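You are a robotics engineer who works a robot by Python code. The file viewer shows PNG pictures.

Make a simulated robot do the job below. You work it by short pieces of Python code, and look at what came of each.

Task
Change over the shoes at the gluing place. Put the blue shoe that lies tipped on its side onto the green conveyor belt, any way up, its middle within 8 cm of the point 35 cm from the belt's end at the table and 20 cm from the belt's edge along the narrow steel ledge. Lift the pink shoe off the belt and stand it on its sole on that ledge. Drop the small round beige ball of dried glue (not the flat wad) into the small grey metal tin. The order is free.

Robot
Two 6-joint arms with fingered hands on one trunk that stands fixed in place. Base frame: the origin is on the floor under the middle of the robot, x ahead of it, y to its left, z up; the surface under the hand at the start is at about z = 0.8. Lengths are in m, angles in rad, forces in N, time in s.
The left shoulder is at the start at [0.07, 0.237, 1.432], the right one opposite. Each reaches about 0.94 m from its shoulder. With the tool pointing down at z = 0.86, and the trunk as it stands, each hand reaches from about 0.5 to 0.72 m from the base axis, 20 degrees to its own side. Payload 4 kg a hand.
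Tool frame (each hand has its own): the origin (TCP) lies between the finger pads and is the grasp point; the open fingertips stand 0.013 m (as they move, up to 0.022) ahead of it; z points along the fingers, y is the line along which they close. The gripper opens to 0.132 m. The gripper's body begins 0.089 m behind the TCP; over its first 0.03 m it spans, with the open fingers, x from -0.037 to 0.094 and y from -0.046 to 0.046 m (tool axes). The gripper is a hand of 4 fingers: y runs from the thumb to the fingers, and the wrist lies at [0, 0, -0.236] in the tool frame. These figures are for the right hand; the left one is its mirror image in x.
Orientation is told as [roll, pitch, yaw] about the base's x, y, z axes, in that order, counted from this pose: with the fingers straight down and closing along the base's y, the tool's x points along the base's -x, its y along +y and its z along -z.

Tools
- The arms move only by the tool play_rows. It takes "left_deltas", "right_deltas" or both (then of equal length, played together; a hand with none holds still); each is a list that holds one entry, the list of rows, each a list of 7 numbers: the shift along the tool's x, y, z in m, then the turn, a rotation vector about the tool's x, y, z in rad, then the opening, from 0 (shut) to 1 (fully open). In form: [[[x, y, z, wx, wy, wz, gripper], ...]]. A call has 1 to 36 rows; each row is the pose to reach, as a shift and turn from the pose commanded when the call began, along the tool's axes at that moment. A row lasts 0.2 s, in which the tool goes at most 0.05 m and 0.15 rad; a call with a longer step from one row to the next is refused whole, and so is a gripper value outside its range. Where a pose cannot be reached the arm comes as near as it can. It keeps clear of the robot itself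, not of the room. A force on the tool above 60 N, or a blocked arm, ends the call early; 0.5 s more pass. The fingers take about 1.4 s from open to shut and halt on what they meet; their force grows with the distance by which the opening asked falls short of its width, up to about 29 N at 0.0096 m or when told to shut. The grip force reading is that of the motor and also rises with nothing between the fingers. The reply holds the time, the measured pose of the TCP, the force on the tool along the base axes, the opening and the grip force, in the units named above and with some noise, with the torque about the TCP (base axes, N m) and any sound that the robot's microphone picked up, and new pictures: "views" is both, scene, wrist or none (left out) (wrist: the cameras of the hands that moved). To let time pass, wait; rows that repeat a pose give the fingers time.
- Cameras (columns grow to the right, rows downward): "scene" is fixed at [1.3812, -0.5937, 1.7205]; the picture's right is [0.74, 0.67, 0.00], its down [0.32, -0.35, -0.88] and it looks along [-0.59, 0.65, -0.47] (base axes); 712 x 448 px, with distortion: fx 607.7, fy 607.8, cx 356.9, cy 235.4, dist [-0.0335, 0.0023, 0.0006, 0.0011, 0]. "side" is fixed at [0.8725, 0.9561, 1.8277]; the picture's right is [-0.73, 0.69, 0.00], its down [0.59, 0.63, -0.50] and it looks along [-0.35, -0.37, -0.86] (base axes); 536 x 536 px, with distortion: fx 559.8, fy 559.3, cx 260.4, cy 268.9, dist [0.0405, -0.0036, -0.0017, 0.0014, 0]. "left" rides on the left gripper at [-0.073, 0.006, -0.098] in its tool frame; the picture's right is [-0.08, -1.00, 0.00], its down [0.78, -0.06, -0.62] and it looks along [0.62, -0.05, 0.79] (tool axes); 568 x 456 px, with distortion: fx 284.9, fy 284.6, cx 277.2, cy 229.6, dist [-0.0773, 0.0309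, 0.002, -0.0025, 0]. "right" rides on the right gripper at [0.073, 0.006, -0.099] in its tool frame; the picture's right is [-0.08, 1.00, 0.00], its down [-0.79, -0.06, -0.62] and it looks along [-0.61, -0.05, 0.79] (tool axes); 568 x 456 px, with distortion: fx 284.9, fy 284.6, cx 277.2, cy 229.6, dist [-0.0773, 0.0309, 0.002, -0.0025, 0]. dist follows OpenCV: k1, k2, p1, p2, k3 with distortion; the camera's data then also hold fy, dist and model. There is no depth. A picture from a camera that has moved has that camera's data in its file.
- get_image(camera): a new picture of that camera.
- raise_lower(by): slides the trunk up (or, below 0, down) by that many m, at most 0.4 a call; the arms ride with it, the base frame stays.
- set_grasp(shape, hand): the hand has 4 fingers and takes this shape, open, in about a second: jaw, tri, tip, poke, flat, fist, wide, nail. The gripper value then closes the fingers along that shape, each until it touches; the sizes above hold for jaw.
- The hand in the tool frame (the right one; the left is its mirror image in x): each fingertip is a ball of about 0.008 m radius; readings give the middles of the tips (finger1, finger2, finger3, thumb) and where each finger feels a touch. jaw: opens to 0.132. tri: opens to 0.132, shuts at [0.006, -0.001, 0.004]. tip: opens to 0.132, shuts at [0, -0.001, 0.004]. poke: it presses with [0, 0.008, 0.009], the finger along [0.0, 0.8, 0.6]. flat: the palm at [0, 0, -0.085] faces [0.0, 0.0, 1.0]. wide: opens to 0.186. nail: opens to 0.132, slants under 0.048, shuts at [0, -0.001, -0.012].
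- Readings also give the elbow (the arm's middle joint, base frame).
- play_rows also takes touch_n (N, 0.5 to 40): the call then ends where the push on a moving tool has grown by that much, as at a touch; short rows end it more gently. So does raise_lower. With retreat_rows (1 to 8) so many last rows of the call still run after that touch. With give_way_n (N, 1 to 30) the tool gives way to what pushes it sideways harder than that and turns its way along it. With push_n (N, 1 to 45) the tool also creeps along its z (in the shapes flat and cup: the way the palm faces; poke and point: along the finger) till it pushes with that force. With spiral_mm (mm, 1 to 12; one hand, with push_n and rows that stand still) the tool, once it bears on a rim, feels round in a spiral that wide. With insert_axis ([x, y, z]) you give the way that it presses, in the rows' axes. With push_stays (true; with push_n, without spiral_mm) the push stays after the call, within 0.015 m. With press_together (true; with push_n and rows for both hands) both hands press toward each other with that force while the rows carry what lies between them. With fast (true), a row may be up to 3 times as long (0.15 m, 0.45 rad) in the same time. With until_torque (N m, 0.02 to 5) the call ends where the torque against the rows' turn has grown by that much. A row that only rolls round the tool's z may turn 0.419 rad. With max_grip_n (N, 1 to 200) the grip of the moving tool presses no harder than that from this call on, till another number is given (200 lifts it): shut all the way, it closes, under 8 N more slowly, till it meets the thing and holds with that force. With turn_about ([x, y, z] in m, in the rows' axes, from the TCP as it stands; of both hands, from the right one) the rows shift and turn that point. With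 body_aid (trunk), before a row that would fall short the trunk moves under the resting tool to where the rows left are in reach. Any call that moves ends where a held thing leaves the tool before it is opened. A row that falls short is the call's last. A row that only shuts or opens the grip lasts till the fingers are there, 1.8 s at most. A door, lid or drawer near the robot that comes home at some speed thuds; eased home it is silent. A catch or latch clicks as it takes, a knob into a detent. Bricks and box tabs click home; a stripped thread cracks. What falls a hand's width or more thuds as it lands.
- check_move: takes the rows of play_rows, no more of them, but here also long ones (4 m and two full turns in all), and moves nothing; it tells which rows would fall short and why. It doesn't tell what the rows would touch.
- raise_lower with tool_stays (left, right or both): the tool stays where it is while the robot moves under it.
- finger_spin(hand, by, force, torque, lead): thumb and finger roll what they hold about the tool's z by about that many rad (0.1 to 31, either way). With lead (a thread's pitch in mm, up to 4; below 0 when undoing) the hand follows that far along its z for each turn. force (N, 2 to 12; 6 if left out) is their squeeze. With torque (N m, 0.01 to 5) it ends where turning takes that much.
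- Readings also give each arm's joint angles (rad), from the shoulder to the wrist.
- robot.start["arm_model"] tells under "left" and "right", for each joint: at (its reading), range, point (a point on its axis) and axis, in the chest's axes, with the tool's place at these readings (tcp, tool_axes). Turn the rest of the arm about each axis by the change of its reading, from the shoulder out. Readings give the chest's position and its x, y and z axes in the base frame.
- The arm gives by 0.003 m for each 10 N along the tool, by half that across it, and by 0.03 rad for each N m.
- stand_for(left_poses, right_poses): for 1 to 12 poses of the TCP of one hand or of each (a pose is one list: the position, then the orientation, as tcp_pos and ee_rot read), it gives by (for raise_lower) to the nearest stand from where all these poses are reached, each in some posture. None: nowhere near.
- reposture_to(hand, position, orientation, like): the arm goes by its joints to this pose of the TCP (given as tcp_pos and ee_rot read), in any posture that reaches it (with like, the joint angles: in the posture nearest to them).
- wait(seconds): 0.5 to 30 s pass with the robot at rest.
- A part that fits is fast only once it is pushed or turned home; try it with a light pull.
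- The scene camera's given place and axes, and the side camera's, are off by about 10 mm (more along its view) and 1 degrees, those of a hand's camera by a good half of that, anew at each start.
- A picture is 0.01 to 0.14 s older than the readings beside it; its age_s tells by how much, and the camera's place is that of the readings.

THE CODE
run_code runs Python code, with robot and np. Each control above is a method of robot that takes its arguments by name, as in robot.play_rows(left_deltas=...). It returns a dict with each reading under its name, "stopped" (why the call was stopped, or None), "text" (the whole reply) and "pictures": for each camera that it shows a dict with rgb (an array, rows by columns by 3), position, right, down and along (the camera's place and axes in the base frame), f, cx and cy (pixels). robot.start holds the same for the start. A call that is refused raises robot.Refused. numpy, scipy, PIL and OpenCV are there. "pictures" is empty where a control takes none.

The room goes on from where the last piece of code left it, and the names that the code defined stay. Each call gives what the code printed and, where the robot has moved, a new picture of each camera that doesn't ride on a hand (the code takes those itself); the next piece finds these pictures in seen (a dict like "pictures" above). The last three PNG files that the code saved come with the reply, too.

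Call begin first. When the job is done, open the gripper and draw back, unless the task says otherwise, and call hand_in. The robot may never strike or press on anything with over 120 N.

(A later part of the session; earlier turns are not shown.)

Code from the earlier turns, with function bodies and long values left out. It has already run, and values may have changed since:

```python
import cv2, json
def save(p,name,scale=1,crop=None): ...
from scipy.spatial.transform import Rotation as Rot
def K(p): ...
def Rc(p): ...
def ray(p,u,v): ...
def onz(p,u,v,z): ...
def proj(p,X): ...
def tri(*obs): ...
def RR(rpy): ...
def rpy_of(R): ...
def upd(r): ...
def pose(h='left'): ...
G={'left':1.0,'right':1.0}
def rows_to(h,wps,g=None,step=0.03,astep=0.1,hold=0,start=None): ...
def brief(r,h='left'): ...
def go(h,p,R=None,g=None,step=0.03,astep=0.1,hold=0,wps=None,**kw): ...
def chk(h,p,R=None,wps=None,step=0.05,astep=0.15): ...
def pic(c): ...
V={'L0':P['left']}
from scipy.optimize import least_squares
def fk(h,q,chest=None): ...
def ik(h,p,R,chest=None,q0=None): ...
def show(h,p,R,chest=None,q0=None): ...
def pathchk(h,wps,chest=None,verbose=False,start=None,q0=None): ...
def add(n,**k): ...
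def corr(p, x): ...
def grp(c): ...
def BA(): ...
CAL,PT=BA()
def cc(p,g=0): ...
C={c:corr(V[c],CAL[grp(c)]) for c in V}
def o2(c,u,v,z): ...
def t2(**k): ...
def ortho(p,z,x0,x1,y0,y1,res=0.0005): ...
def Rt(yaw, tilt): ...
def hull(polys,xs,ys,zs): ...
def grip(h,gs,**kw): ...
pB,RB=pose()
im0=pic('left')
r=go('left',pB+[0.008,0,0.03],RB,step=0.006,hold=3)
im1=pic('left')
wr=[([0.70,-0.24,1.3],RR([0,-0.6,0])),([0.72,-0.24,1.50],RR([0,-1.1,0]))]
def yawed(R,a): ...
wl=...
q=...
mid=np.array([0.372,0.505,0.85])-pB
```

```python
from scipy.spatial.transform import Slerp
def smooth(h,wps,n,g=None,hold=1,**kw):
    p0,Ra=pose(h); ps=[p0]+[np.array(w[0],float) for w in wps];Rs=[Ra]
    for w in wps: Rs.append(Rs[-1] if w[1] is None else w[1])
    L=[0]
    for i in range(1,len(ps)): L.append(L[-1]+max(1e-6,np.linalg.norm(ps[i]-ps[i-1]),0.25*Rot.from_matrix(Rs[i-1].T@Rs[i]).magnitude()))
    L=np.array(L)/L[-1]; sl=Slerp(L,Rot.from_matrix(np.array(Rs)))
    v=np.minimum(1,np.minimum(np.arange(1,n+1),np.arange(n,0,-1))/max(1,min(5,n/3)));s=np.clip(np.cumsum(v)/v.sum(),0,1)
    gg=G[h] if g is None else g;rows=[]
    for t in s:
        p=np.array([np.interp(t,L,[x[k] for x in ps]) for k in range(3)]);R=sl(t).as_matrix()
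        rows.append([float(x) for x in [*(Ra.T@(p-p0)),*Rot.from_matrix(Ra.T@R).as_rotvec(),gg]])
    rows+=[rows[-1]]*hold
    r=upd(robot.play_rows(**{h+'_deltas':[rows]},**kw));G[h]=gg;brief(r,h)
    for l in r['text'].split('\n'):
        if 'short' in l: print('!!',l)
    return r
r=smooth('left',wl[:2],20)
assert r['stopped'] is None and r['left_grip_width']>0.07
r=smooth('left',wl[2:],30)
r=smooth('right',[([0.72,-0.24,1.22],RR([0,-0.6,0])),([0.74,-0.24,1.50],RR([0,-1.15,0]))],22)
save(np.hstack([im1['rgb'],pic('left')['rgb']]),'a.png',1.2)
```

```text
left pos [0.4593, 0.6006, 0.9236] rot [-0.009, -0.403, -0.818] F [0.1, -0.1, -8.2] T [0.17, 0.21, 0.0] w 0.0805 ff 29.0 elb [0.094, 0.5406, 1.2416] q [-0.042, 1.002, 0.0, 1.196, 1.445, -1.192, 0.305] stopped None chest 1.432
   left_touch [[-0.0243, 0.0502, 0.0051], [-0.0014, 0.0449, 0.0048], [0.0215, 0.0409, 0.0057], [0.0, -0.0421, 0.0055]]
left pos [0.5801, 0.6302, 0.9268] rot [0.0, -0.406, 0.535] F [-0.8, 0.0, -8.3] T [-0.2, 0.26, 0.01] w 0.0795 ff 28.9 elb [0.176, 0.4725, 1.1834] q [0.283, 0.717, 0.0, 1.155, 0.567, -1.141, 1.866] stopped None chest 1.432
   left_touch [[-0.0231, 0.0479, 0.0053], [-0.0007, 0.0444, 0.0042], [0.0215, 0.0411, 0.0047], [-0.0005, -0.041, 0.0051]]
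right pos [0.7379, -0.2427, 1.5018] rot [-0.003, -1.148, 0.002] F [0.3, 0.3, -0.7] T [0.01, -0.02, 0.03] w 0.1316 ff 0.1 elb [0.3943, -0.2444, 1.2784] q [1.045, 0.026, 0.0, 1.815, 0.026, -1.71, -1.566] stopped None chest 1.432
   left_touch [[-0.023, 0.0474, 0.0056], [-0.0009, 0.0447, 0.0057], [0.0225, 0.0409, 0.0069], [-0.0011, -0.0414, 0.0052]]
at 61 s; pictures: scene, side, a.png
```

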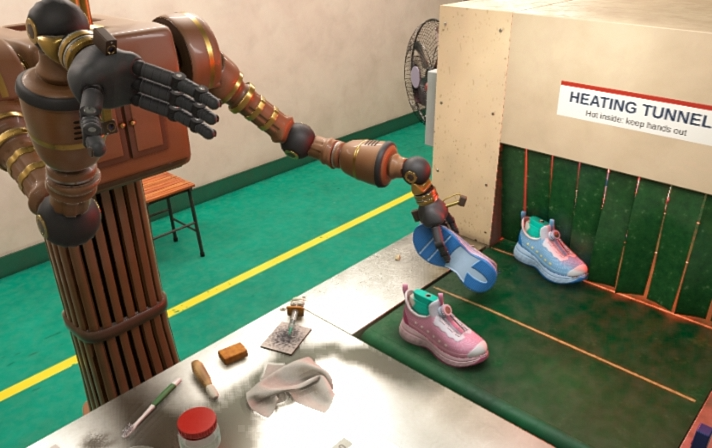

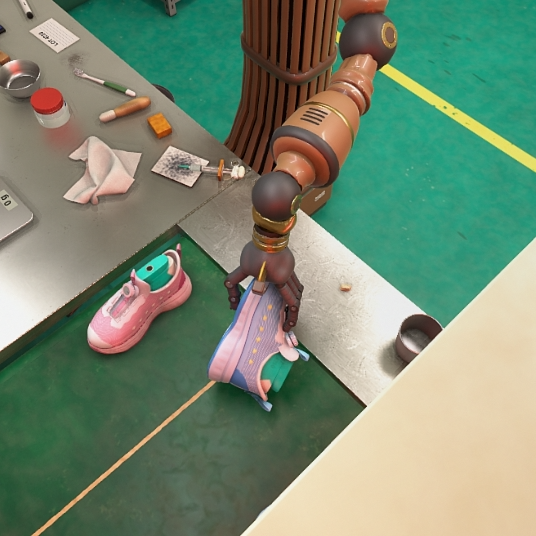

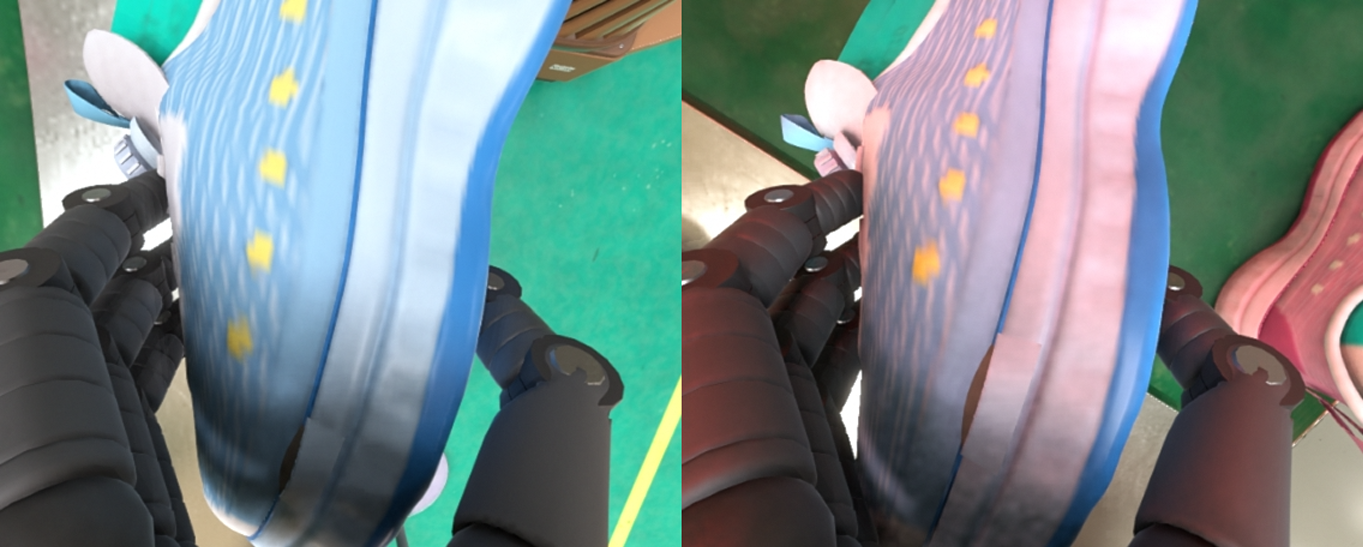

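```python
DOT=np.array([PT['d%d'%i] for i in range(1,7)]); DOTt=(DOT-pB)@RB
def fitpivot(p,uv):
    pt,Rt_=pose()
    def f(x):
        X=pt+(Rot.from_rotvec(x[:3]).apply(DOTt[:len(uv)])+x[3:])@Rt_.T
        return np.r_[(proj(p,X)-uv).ravel()/2,x[0]/0.05,x[2]/0.05,x[1]/1,x[3:]/0.003]
    s=least_squares(f,np.zeros(6));return s.x,s.cost
pl=cc(pic('left'))
x,c=fitpivot(pl,np.array([(926,263),(952,185),(967,125),(977,76),(986,28)])/1.2-[568,0]);print(x,c)
for tl in [0.6,0.7]:
  for cz in [1.3,1.26,1.22]:
    show('left',[0.72,0.66,0.83],Rt(0.54,tl),cz)
```

```text
[0.0361 0.4558 0.0266 0.0003 0.0007 0.0016] 2.5657046793983307
[0.72 0.66 0.83] [-0.   -0.6   0.54] q [ 0.88  0.54  0.    0.38  0.32 -0.75  1.61] err 0.0000 margin 0.34 elbow [0.326 0.422 1.129] wrist [0.606 0.591 1.025]
[0.72 0.66 0.83] [-0.   -0.6   0.54] q [ 0.79  0.58  0.    0.64  0.33 -0.92  1.68] err 0.0000 margin 0.60 elbow [0.306 0.432 1.071] wrist [0.606 0.591 1.025]
[0.72 0.66 0.83] [-0.   -0.6   0.54] q [ 0.77  0.6   0.    0.77  0.34 -1.04  1.71] err 0.0000 margin 0.74 elbow [0.298 0.44  1.031] wrist [0.606 0.591 1.025]
[0.72 0.66 0.83] [-0.   -0.7   0.54] q [ 0.73  0.55  0.    0.59  0.32 -0.72  1.7 ] err 0.0000 margin 0.55 elbow [0.296 0.424 1.093] wrist [0.589 0.582 1.011]
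[0.72 0.66 0.83] [-0.   -0.7   0.54] q [ 0.68  0.58  0.    0.77  0.33 -0.85  1.75] err 0.0000 margin 0.74 elbow [0.282 0.435 1.048] wrist [0.589 0.582 1.011]
[0.72 0.66 0.83] [-0.   -0.7   0.54] q [ 0.67  0.62  0.    0.89  0.34 -0.96  1.77] err 0.0000 margin 0.86 elbow [0.275 0.444 1.01 ] wrist [0.589 0.582 1.011]
at 61 s; pictures: none, as the robot has not moved
```

```python
Rp=Rt(0.54,0.76)
q=pathchk('left',[([0.64,0.645,0.92],Rp)])
q=show('left',[0.64,0.645,0.92],Rp,1.29,q); q=show('left',[0.722,0.662,0.88],Rp,1.29,q);q=show('left',[0.722,0.662,0.825],Rp,1.29,q)
r=smooth('left',[([0.64,0.645,0.92],Rp)],10,hold=0)
assert r['stopped'] is None and r['left_grip_width']>0.07
r=upd(robot.raise_lower(by=-0.14,tool_stays='left'));brief(r)
assert r['stopped'] is None and r['left_grip_width']>0.07
r=smooth('left',[([0.722,0.662,0.895],Rp)],10,hold=1)
pl=cc(pic('left'));save(pl,'a.png',2);save(pic('scene'),'b.png',3,(360,150,640,380))
```

```text
[0.64  0.645 0.92 ] q [ 0.3   0.62  0.    1.04  0.34 -0.71  1.94] worst 0.0000 minmargin 0.94 elbow [0.186 0.445 1.163] wrist [0.5   0.561 1.091]
[0.64  0.645 0.92 ] [ 0.   -0.76  0.54] q [ 0.27  0.82  0.    1.4   0.46 -1.03  2.06] err 0.0000 margin 0.95 elbow [0.165 0.498 1.062] wrist [0.5   0.561 1.091]
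[0.722 0.662 0.88 ] [ 0.   -0.76  0.54] q [ 0.63  0.6   0.    0.87  0.32 -0.85  1.79] err 0.0000 margin 0.84 elbow [0.269 0.44  1.071] wrist [0.582 0.578 1.051]
[0.722 0.662 0.825] [ 0.   -0.76  0.54] q [ 0.68  0.56  0.    0.66  0.31 -0.67  1.74] err 0.0000 margin 0.62 elbow [0.285 0.426 1.073] wrist [0.582 0.578 0.996]
left pos [0.6401, 0.6453, 0.9211] rot [0.002, -0.757, 0.549] F [0.0, 0.4, -7.9] T [-0.2, 0.28, 0.0] w 0.0801 ff 29.2 elb [0.1865, 0.4467, 1.1652] q [0.298, 0.621, 0.0, 1.056, 0.326, -0.721, 1.962] stopped None chest 1.4325
   left_touch [[-0.0229, 0.0474, 0.0048], [-0.0005, 0.0453, 0.0061], [0.0217, 0.0414, 0.0052], [-0.0009, -0.0416, 0.0054]]
left pos [0.6419, 0.6454, 0.9214] rot [0.002, -0.757, 0.549] F [-0.2, 1.0, -8.9] T [-0.18, 0.24, 0.0] w 0.0801 ff 28.9 elb [0.1677, 0.4973, 1.0626] q [0.271, 0.813, 0.0, 1.41, 0.449, -1.045, 2.068] stopped None chest 1.2916
   left_touch [[-0.0227, 0.0486, 0.0053], [-0.0012, 0.045, 0.0062], [0.0222, 0.0407, 0.0058], [0.0001, -0.0408, 0.0052]]
left pos [0.721, 0.661, 0.8949] rot [-0.004, -0.767, 0.536] F [-0.1, 0.1, -8.5] T [-0.19, 0.28, -0.01] w 0.0801 ff 28.7 elb [0.2597, 0.4455, 1.0702] q [0.606, 0.623, 0.0, 0.944, 0.342, -0.887, 1.806] stopped None chest 1.2916
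   left_touch [[-0.0229, 0.048, 0.0056], [-0.0009, 0.0449, 0.0068], [0.0218, 0.041, 0.0062], [0.0001, -0.0411, 0.0047]]
at 69 s; pictures: scene, side, a.png, b.png
```

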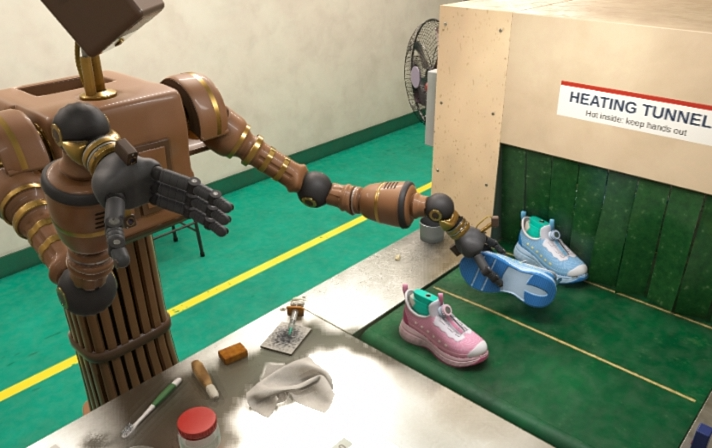

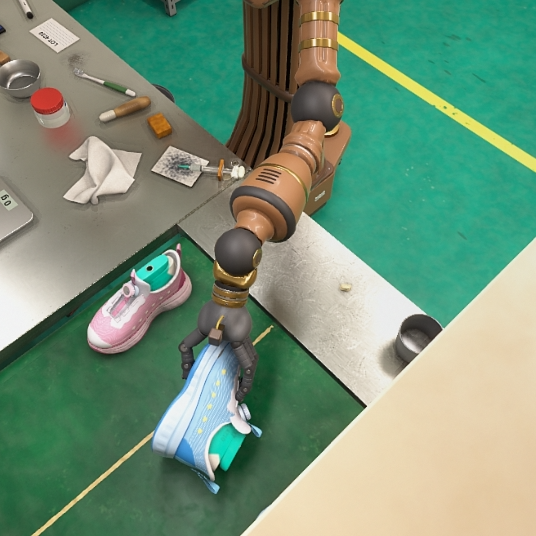

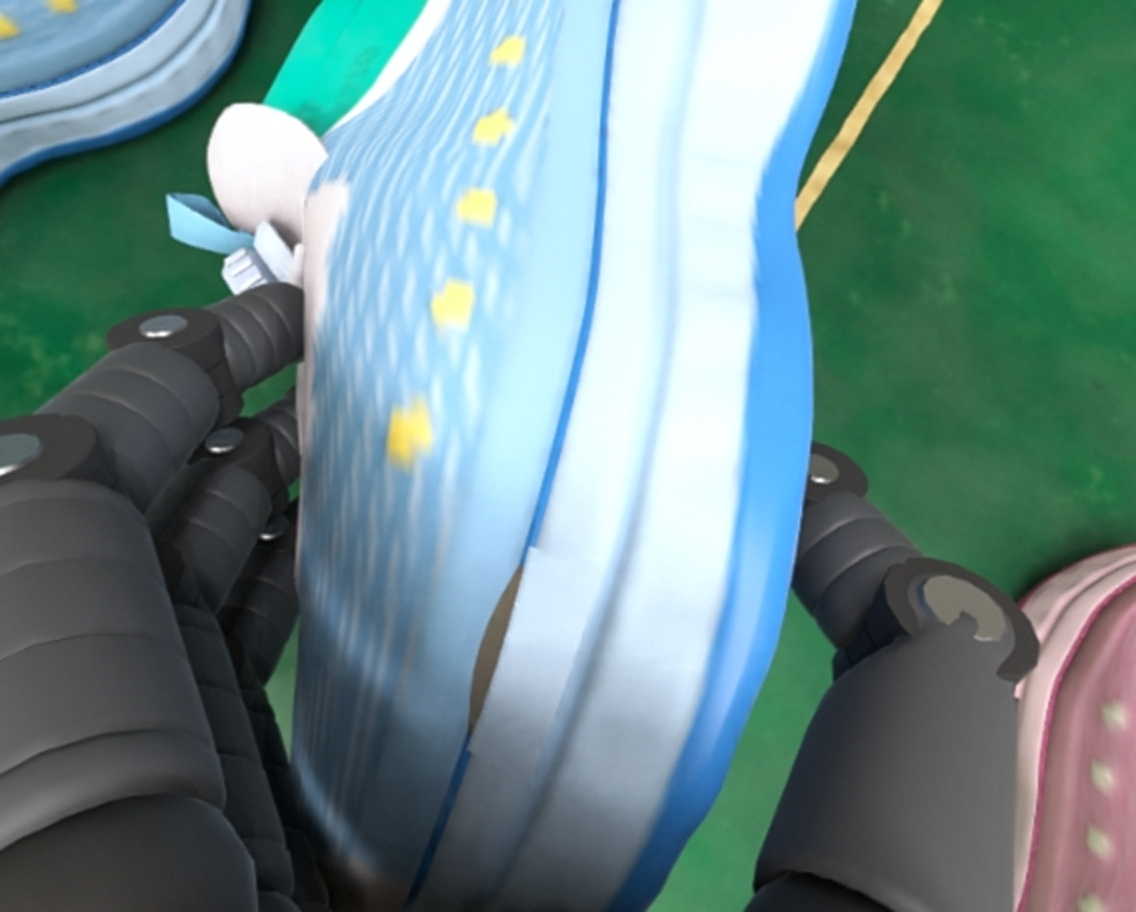

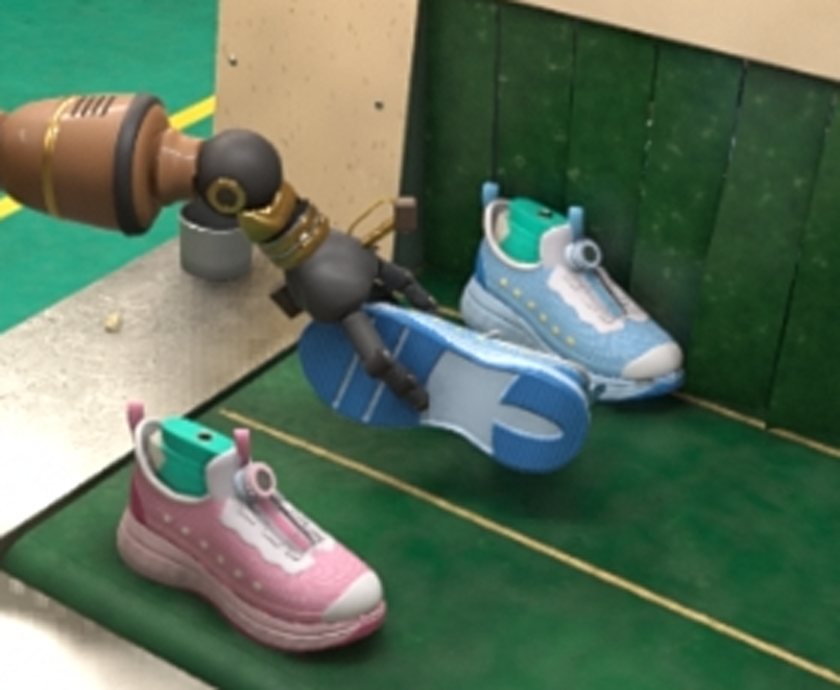

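```python
r=go('left',[0.718,0.658,0.825],Rp,step=0.005,hold=1,touch_n=7)
r=upd(robot.wait(seconds=0.5));brief(r)
save(pic('left'),'a.png',1.5);save(pic('scene'),'b.png',3,(360,150,640,380))
```

```text
left pos [0.718, 0.6591, 0.8435] rot [-0.007, -0.768, 0.547] F [0.9, 0.9, -7.6] T [-0.18, 0.07, 0.05] w 0.0805 ff 29.8 elb [0.2707, 0.4327, 1.0659] q [0.616, 0.579, 0.0, 0.799, 0.318, -0.75, 1.789] stopped stopped in row 13 (left hand): the force on the tool changed by as much as was asked; the commanded pose now lies on the row's line, as far along as the tool got chest 1.2915
   left_touch [[-0.0231, 0.0479, 0.005], [-0.0007, 0.0448, 0.005], [0.0224, 0.0408, 0.0053], [-0.0002, -0.0413, 0.005]]
left pos [0.718, 0.6591, 0.8435] rot [-0.007, -0.768, 0.547] F [-0.1, 0.3, -7.0] T [-0.15, 0.07, 0.05] w 0.0805 ff 29.0 elb [0.2707, 0.4327, 1.0659] q [0.614, 0.579, 0.0, 0.799, 0.316, -0.75, 1.791] stopped None chest 1.2916
   left_touch [[-0.0231, 0.0478, 0.0051], [-0.001, 0.0446, 0.0047], [0.0227, 0.0408, 0.0063], [-0.0003, -0.0408, 0.0054]]
at 73 s; pictures: scene, side, a.png, b.png
```

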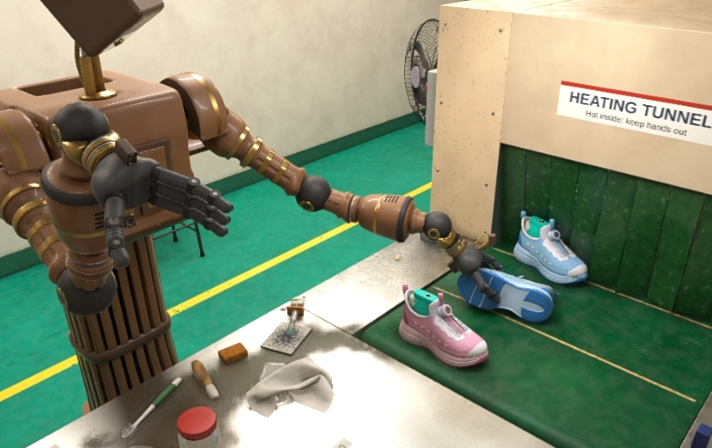

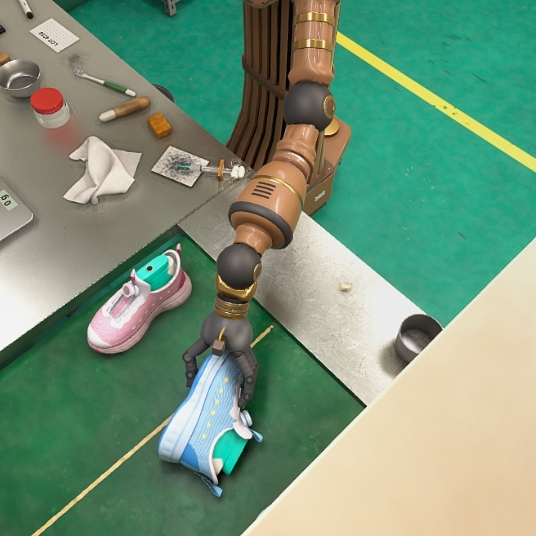

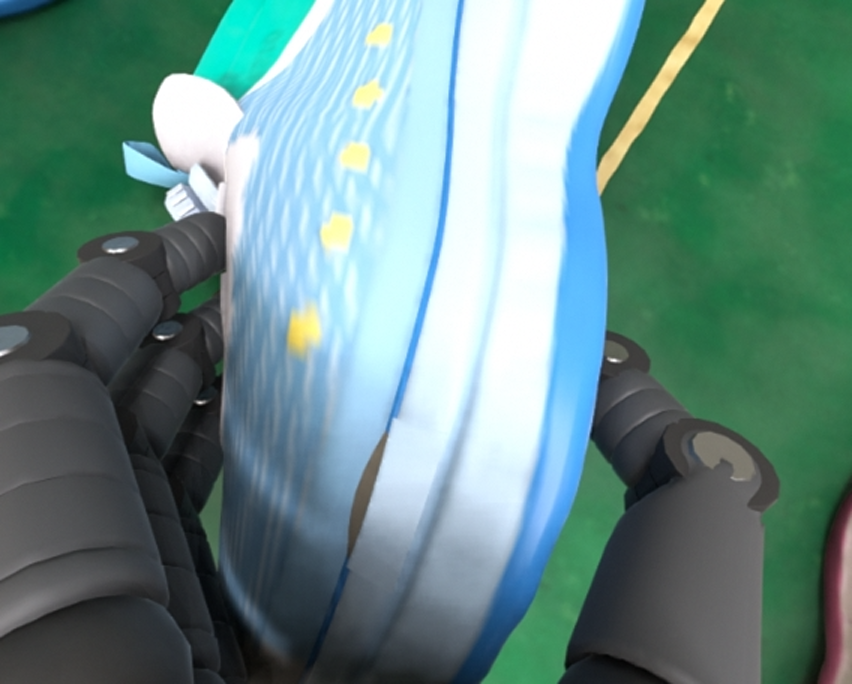

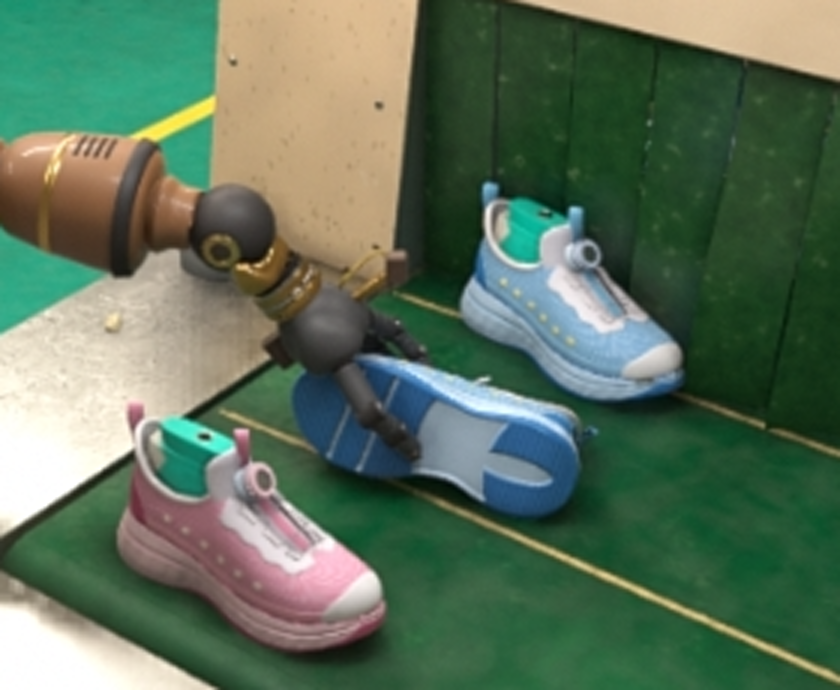

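```python
def shift(h,d,n=2,hold=2,**kw):
    p,R=pose(h); dl=R.T@np.array(d,float)
    rows=[[*map(float,dl*(i+1)/n),0,0,0,G[h]] for i in range(n)];rows+=[rows[-1]]*hold
    r=upd(robot.play_rows(**{h+'_deltas':[rows]},**kw));return r
for i in range(8):
    r=shift('left',[0,0,-0.003],n=2,hold=3)
    F=r.get('left_mean force',r['left_ft_force']);print(r['left_tcp_pos'],F,r['left_ft_torque'])
    if F[2]>-1.5: break
save(pic('left'),'a.png',1.5);save(pic('scene'),'b.png',3,(360,150,640,380))
```

```text
[0.7188, 0.66, 0.8433] [-1.63, 0.1, -5.23] [-0.14, 0.04, 0.09]
[0.718, 0.659, 0.8403] [-4.21, 0.49, -2.15] [-0.18, -0.14, -0.01]
[0.7171, 0.6581, 0.838] [-6.4, -0.19, -1.04] [-0.14, -0.26, -0.03]
at 76 s; pictures: scene, side, a.png, b.png
```

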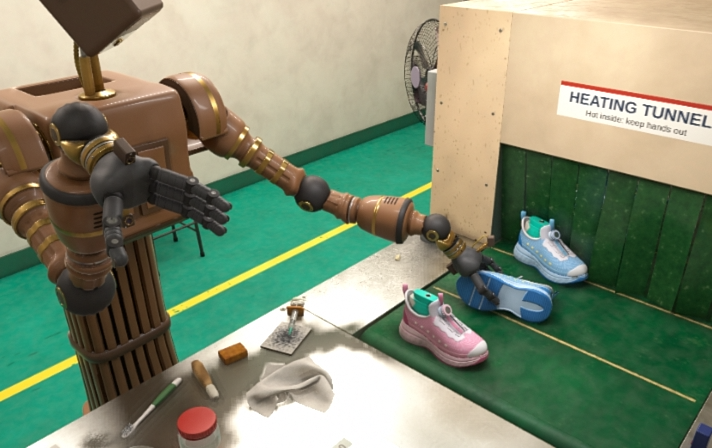

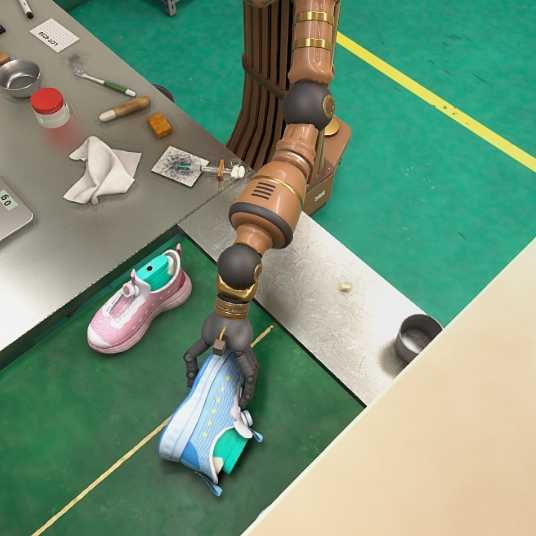

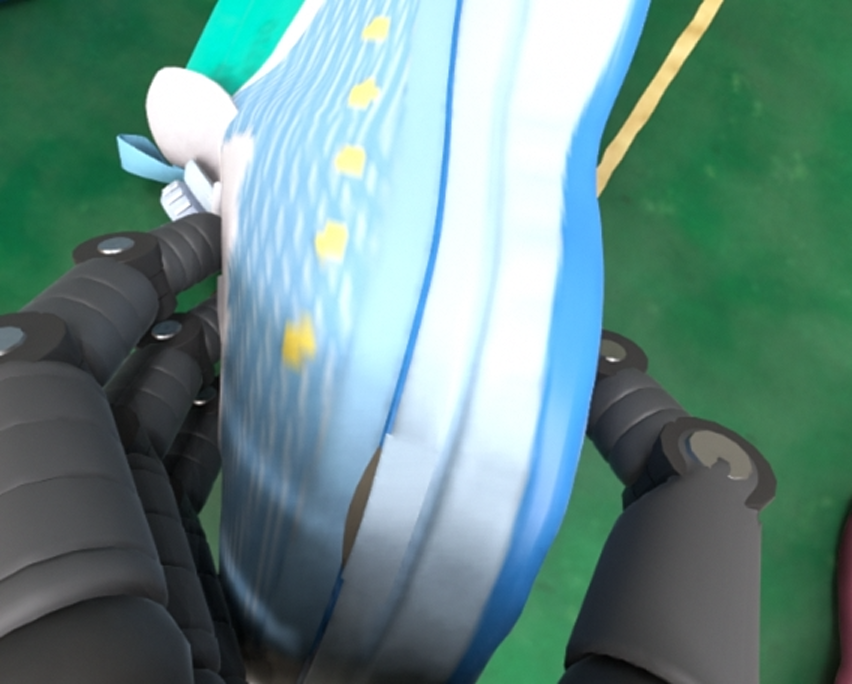

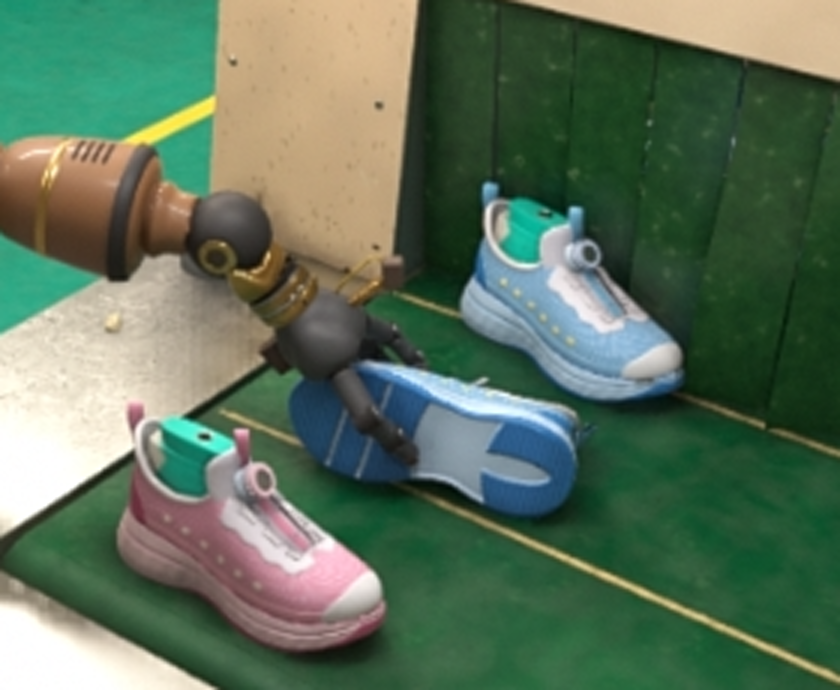

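```python
r=grip('left',list(np.linspace(0.43,0.8,10)))
p,R=pose()
r=smooth('left',[(p-0.06*R[:,2]+[0,0,0.03],R),(p-0.10*R[:,2]+[0,0,0.09],R)],14)
V['L10']=pic('left');C['L10']=cc(V['L10']);save(V['L10'],'a.png',2)
C['sd10']=cc(pic('side'),2)
save(ortho(C['sd10'],0.84,0.5,0.95,0.3,0.85,res=0.0007),'b.png')
```

```text
left pos [0.7162, 0.6575, 0.8388] rot [0.002, -0.759, 0.545] F [0.0, 0.4, -1.2] T [0.03, -0.02, 0.02] w 0.147 ff 0.0 elb [0.271, 0.4314, 1.065] q [0.62, 0.571, 0.0, 0.784, 0.305, -0.749, 1.791] stopped None chest 1.292
[[-0.0233, 0.0816, 0.0009], [-0.0004, 0.0819, 0.001], [0.0227, 0.082, -0.0005], [-0.0001, -0.0835, -0.0011]]
left pos [0.6605, 0.6244, 0.9971] rot [0.002, -0.759, 0.545] F [0.4, 0.0, 0.1] T [-0.04, 0.03, 0.0] w 0.147 ff 0.1 elb [0.1922, 0.4975, 1.0753] q [0.393, 0.817, 0.0, 1.492, 0.447, -1.23, 2.054] stopped None chest 1.292
at 87 s; pictures: scene, side, a.png, b.png
```

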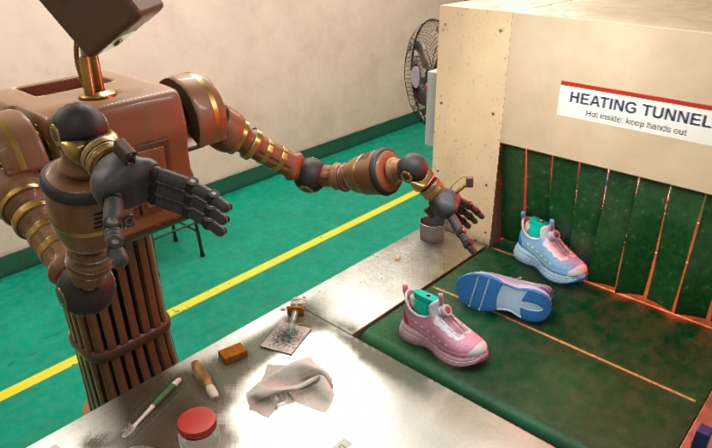

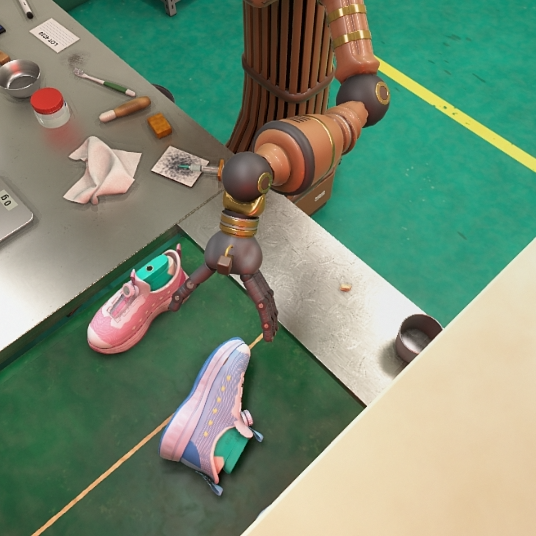

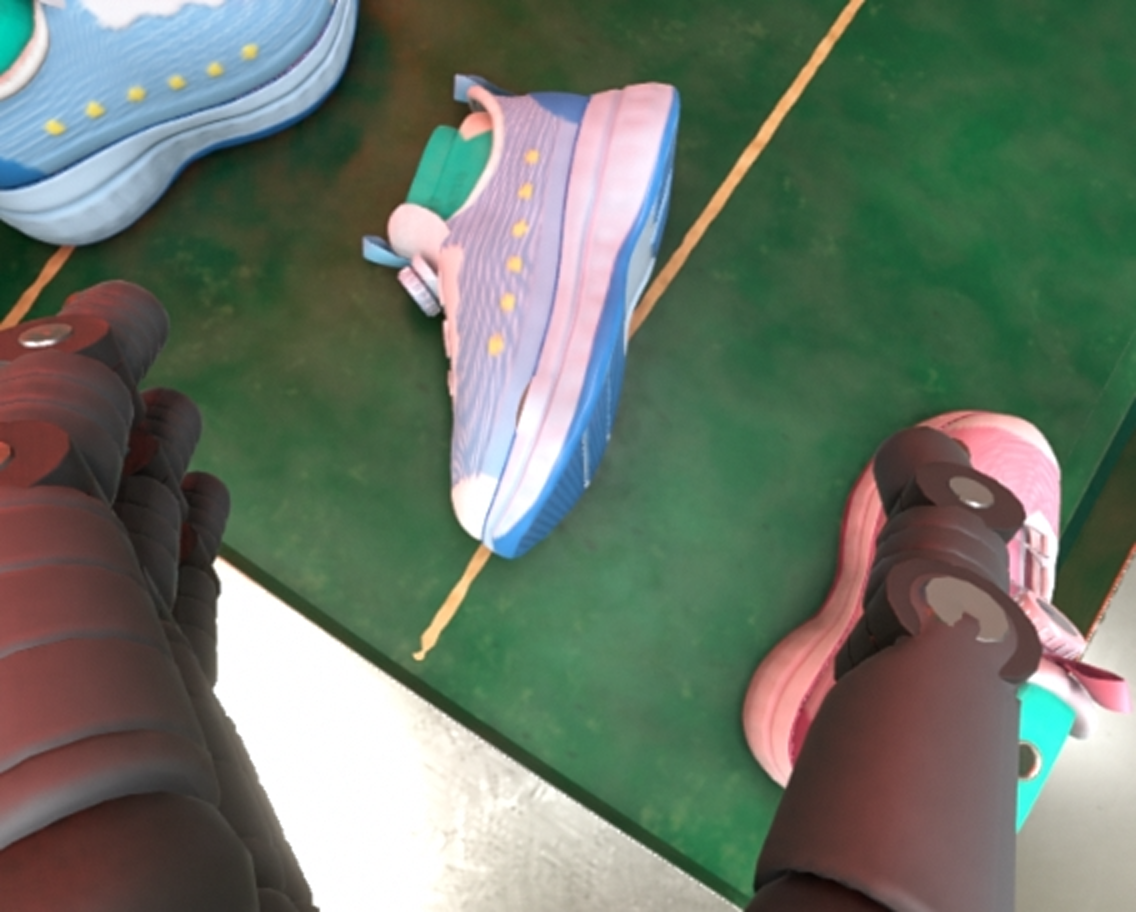

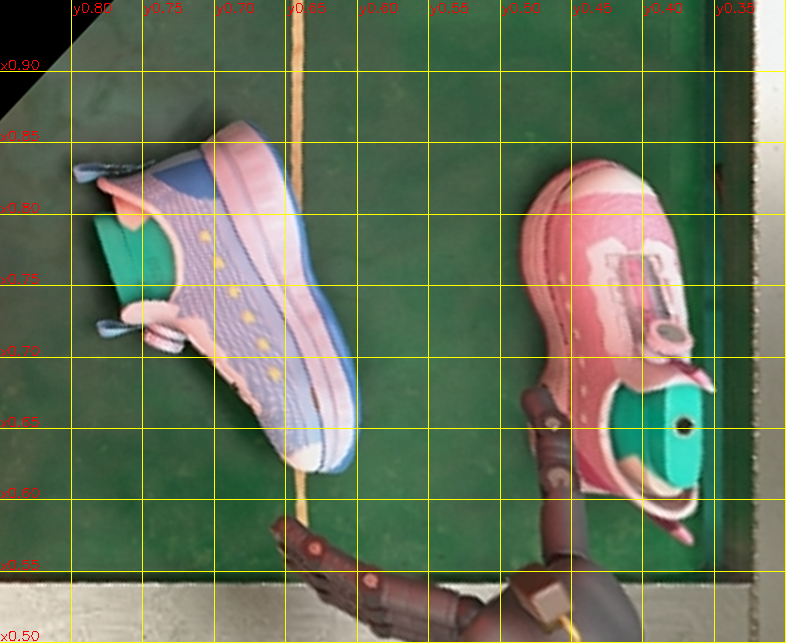

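```python
r=upd(robot.raise_lower(by=0.135));brief(r)
r=upd(robot.set_grasp(shape='tip',hand='left'));G['left']=1.0;print(r['left_fingertips'],r['left_grip_width'])
w=[([0.50,0.64,1.02],Rt(0,0.3)),([0.40,0.665,0.91],Rt(-0.9,0.1))]
pathchk('left',w)
r=smooth('left',w,22,g=0.4,hold=2);print(r['left_fingertips'])
V['L11']=pic('left');C['L11']=cc(V['L11']);save(V['L11'],'a.png',2)
```

```text
left pos [0.6604, 0.6241, 1.1326] rot [0.002, -0.759, 0.545] F [-0.3, 0.4, 0.4] T [0.01, 0.03, 0.03] w 0.147 ff 0.1 elb [0.1913, 0.4967, 1.2108] q [0.393, 0.813, 0.0, 1.492, 0.445, -1.232, 2.054] stopped None chest 1.4264
[[-0.0224, 0.1008, -0.0113], [0.0003, 0.0749, 0.0047], [0.0225, 0.099, -0.0097], [-0.0001, -0.077, 0.0031]] 0.1321
  [0.5  0.64 1.02] q [-0.02  1.17  0.    1.43  1.22 -1.19  1.43] worst 0.0000 minmargin 0.79 elbow [0.097 0.566 1.285] wrist [0.43  0.64  1.246]
  [0.4   0.665 0.91 ] q [-0.08  1.05  0.    1.19  1.21 -1.28  0.3 ] worst 0.0000 minmargin 0.73 elbow [0.087 0.547 1.246] wrist [0.385 0.683 1.145]
left pos [0.4002, 0.6677, 0.9103] rot [0.002, -0.104, -0.903] F [-0.6, 0.0, 0.4] T [0.03, 0.03, 0.0] w 0.0524 ff 0.1 elb [0.0864, 0.5452, 1.2444] q [-0.073, 1.049, 0.0, 1.178, 1.21, -1.278, 0.288] stopped None chest 1.4264
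[[-0.0229, 0.0978, -0.0078], [0.0002, 0.034, 0.0049], [0.0233, 0.1012, -0.0108], [0.0003, -0.0365, 0.0029]]
at 95 s; pictures: scene, side, a.png
```

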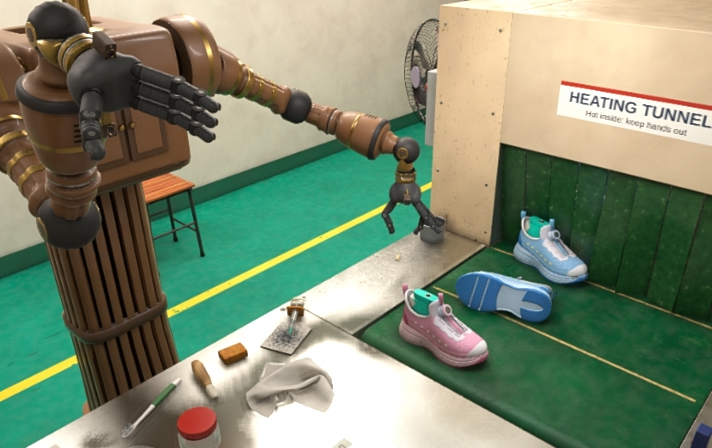

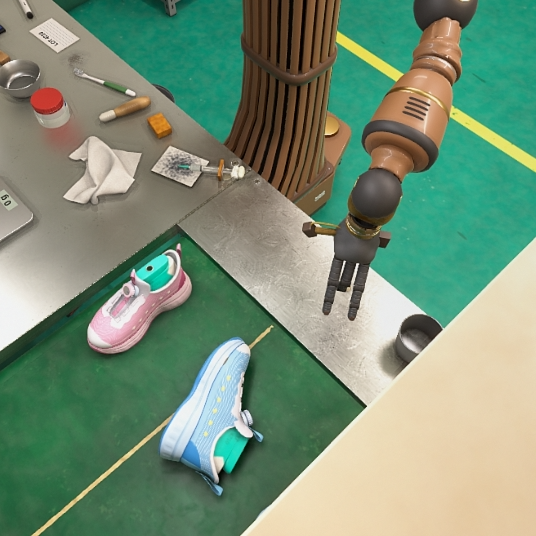

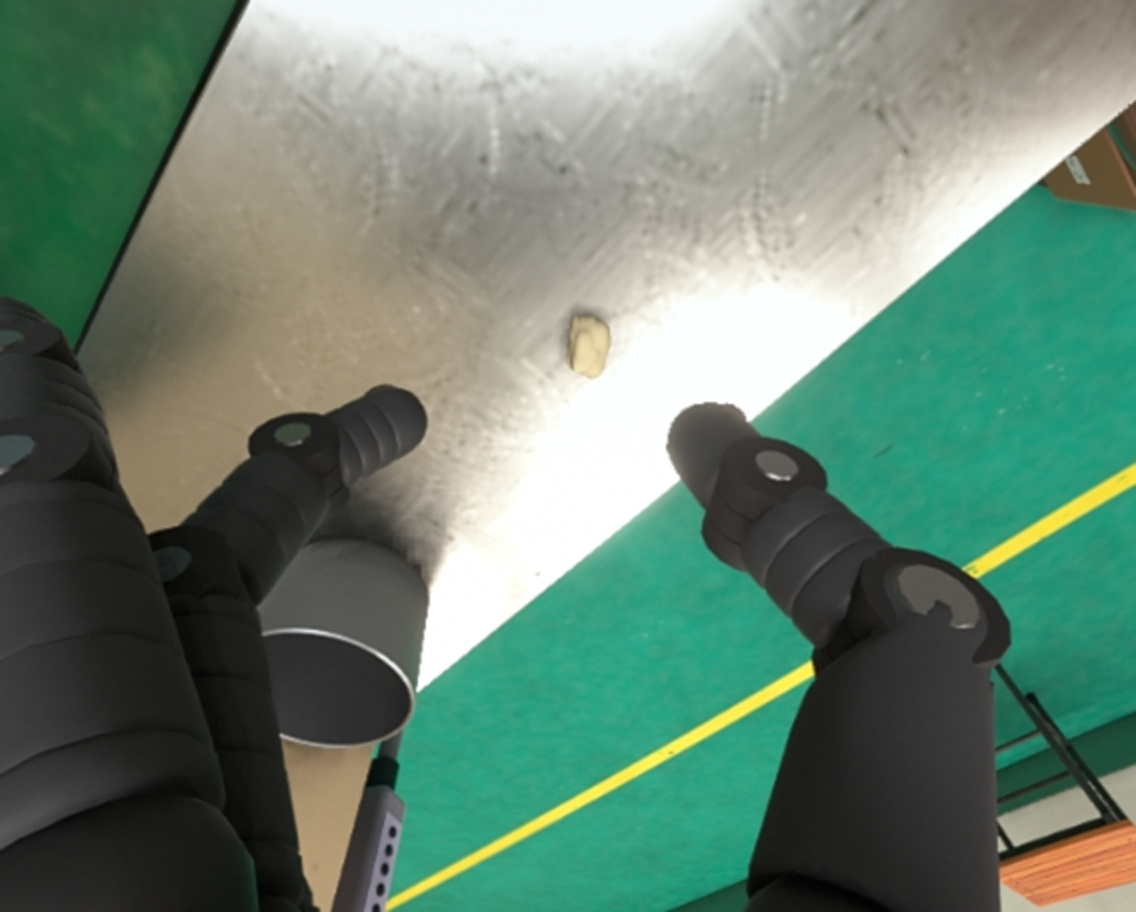

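```python
print(t2(L11=(589,346),L9=(489,574),L0=(298,226),L5=(692,306)), o2('L11',589,346,0.81), o2('L11',569,346,.81),o2('L11',610,346,.81))
Rb=Rt(-0.9,0.0)
r=smooth('left',[([0.379,0.670,0.845],Rb)],10,g=0.3,hold=3);print(r['left_fingertips'])
V['L12']=pic('left');C['L12']=cc(V['L12'])
im=cv2.resize(V['L12']['rgb'],None,fx=2,fy=2,interpolation=cv2.INTER_CUBIC)
p,R=pose()
for t in [r['left_fingertips'][1],r['left_fingertips'][3],[0,-0.001,0.004],[0,-0.001,p[2]-0.81]]:
    u=proj(C['L12'],p+R@t)[0]*2+.5;cv2.circle(im,tuple(int(x) for x in u),4,(255,0,0),1)
save(im,'a.png',2,(300,250,850,650))
save(pic('scene'),'b.png',8,(360,200,460,290))
```

```text
(array([0.3782, 0.6694, 0.8099]), [0.0016, 0.0006, 0.0015, 0.0008]) [0.3769 0.6684 0.81  ] [0.3826 0.6735 0.81  ] [0.371  0.6631 0.81  ]
left pos [0.3788, 0.6699, 0.8444] rot [0.0, 0.001, -0.903] F [0.3, -0.9, 0.9] T [-0.01, 0.03, -0.01] w 0.0395 ff 0.1 elb [0.0956, 0.5187, 1.2041] q [-0.024, 0.908, 0.0, 1.073, 0.977, -1.251, 0.26] stopped None chest 1.4264
[[-0.0233, 0.1034, -0.012], [0.0, 0.0268, 0.0052], [0.0233, 0.1027, -0.013], [-0.0005, -0.0297, 0.0035]]
at 98 s; pictures: scene, side, a.png, b.png
```

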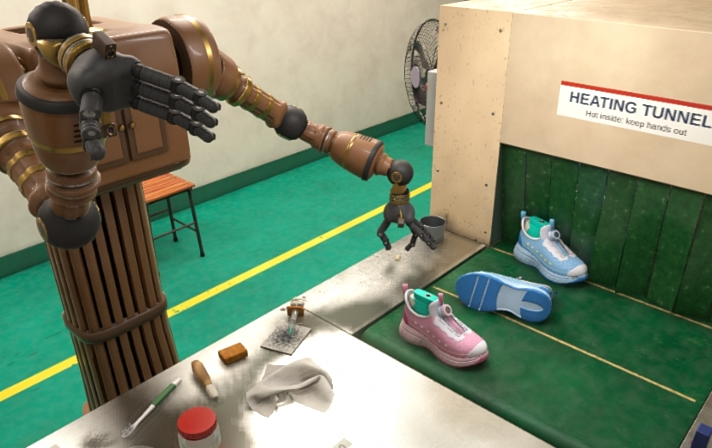

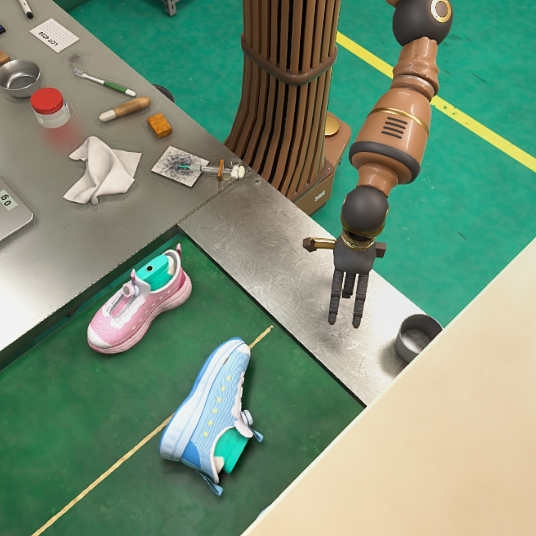

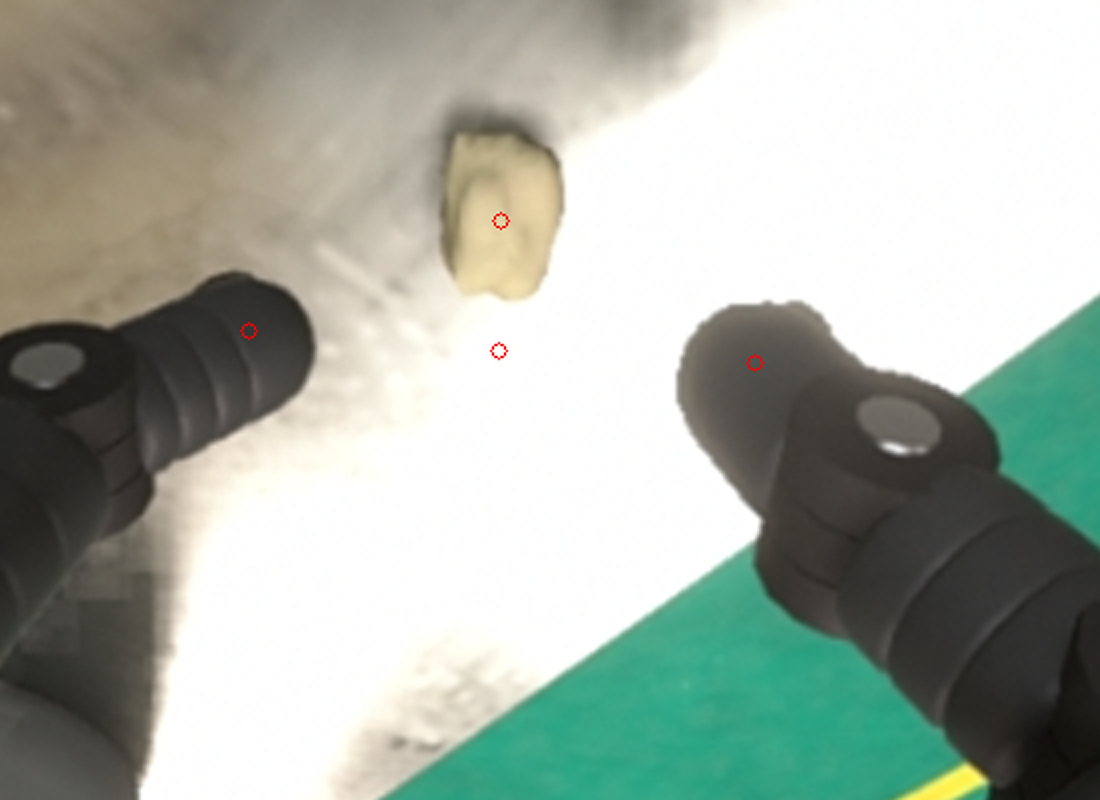

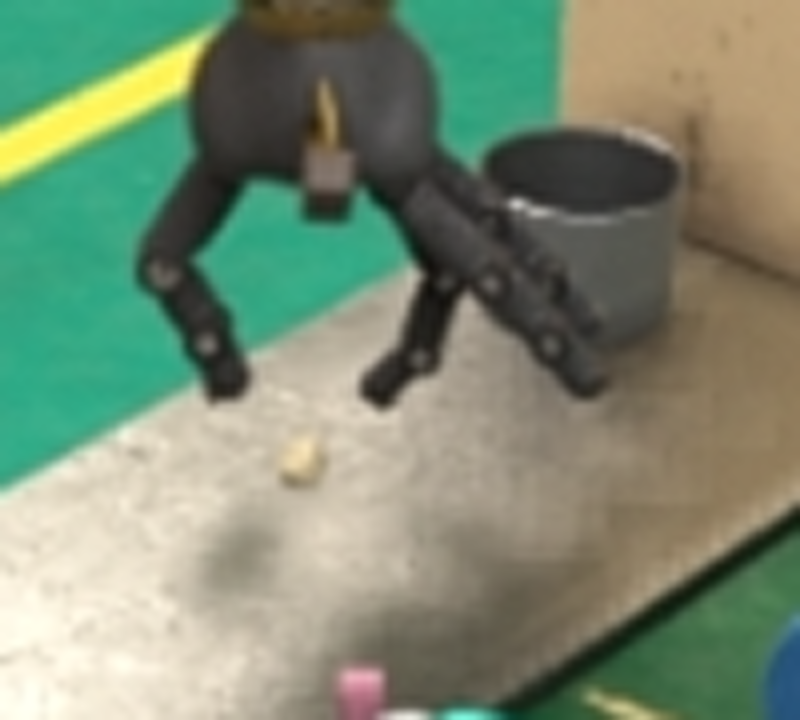

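```python
r=go('left',[0.3797,0.6688,0.822],Rb,step=0.006,hold=2,touch_n=3)
r=go('left',[0.3797,0.6688,0.809],Rb,step=0.0015,hold=1,touch_n=2.5)
save(pic('left'),'a.png',4,(150,125,425,325))
```

```text
left pos [0.3786, 0.6691, 0.821] rot [-0.001, 0.001, -0.903] F [0.4, -0.3, 0.2] T [0.01, -0.02, 0.0] w 0.0395 ff 0.1 elb [0.1085, 0.5075, 1.193] q [0.026, 0.853, 0.0, 0.988, 0.927, -1.225, 0.211] stopped None chest 1.4264
left pos [0.3822, 0.6686, 0.8149] rot [-0.001, 0.001, -0.897] F [0.7, -0.4, 2.0] T [0.03, -0.04, -0.03] w 0.0405 ff 0.1 elb [0.1129, 0.5005, 1.1882] q [0.056, 0.833, 0.0, 0.944, 0.906, -1.216, 0.195] stopped stopped in row 8 (left hand): the force on the tool changed by as much as was asked; the commanded pose now lies on the row's line, as far along as the tool got chest 1.4264
   left_touch [None, [-0.0006, 0.0267, 0.0134], None, None]
at 101 s; pictures: scene, side, a.png
```

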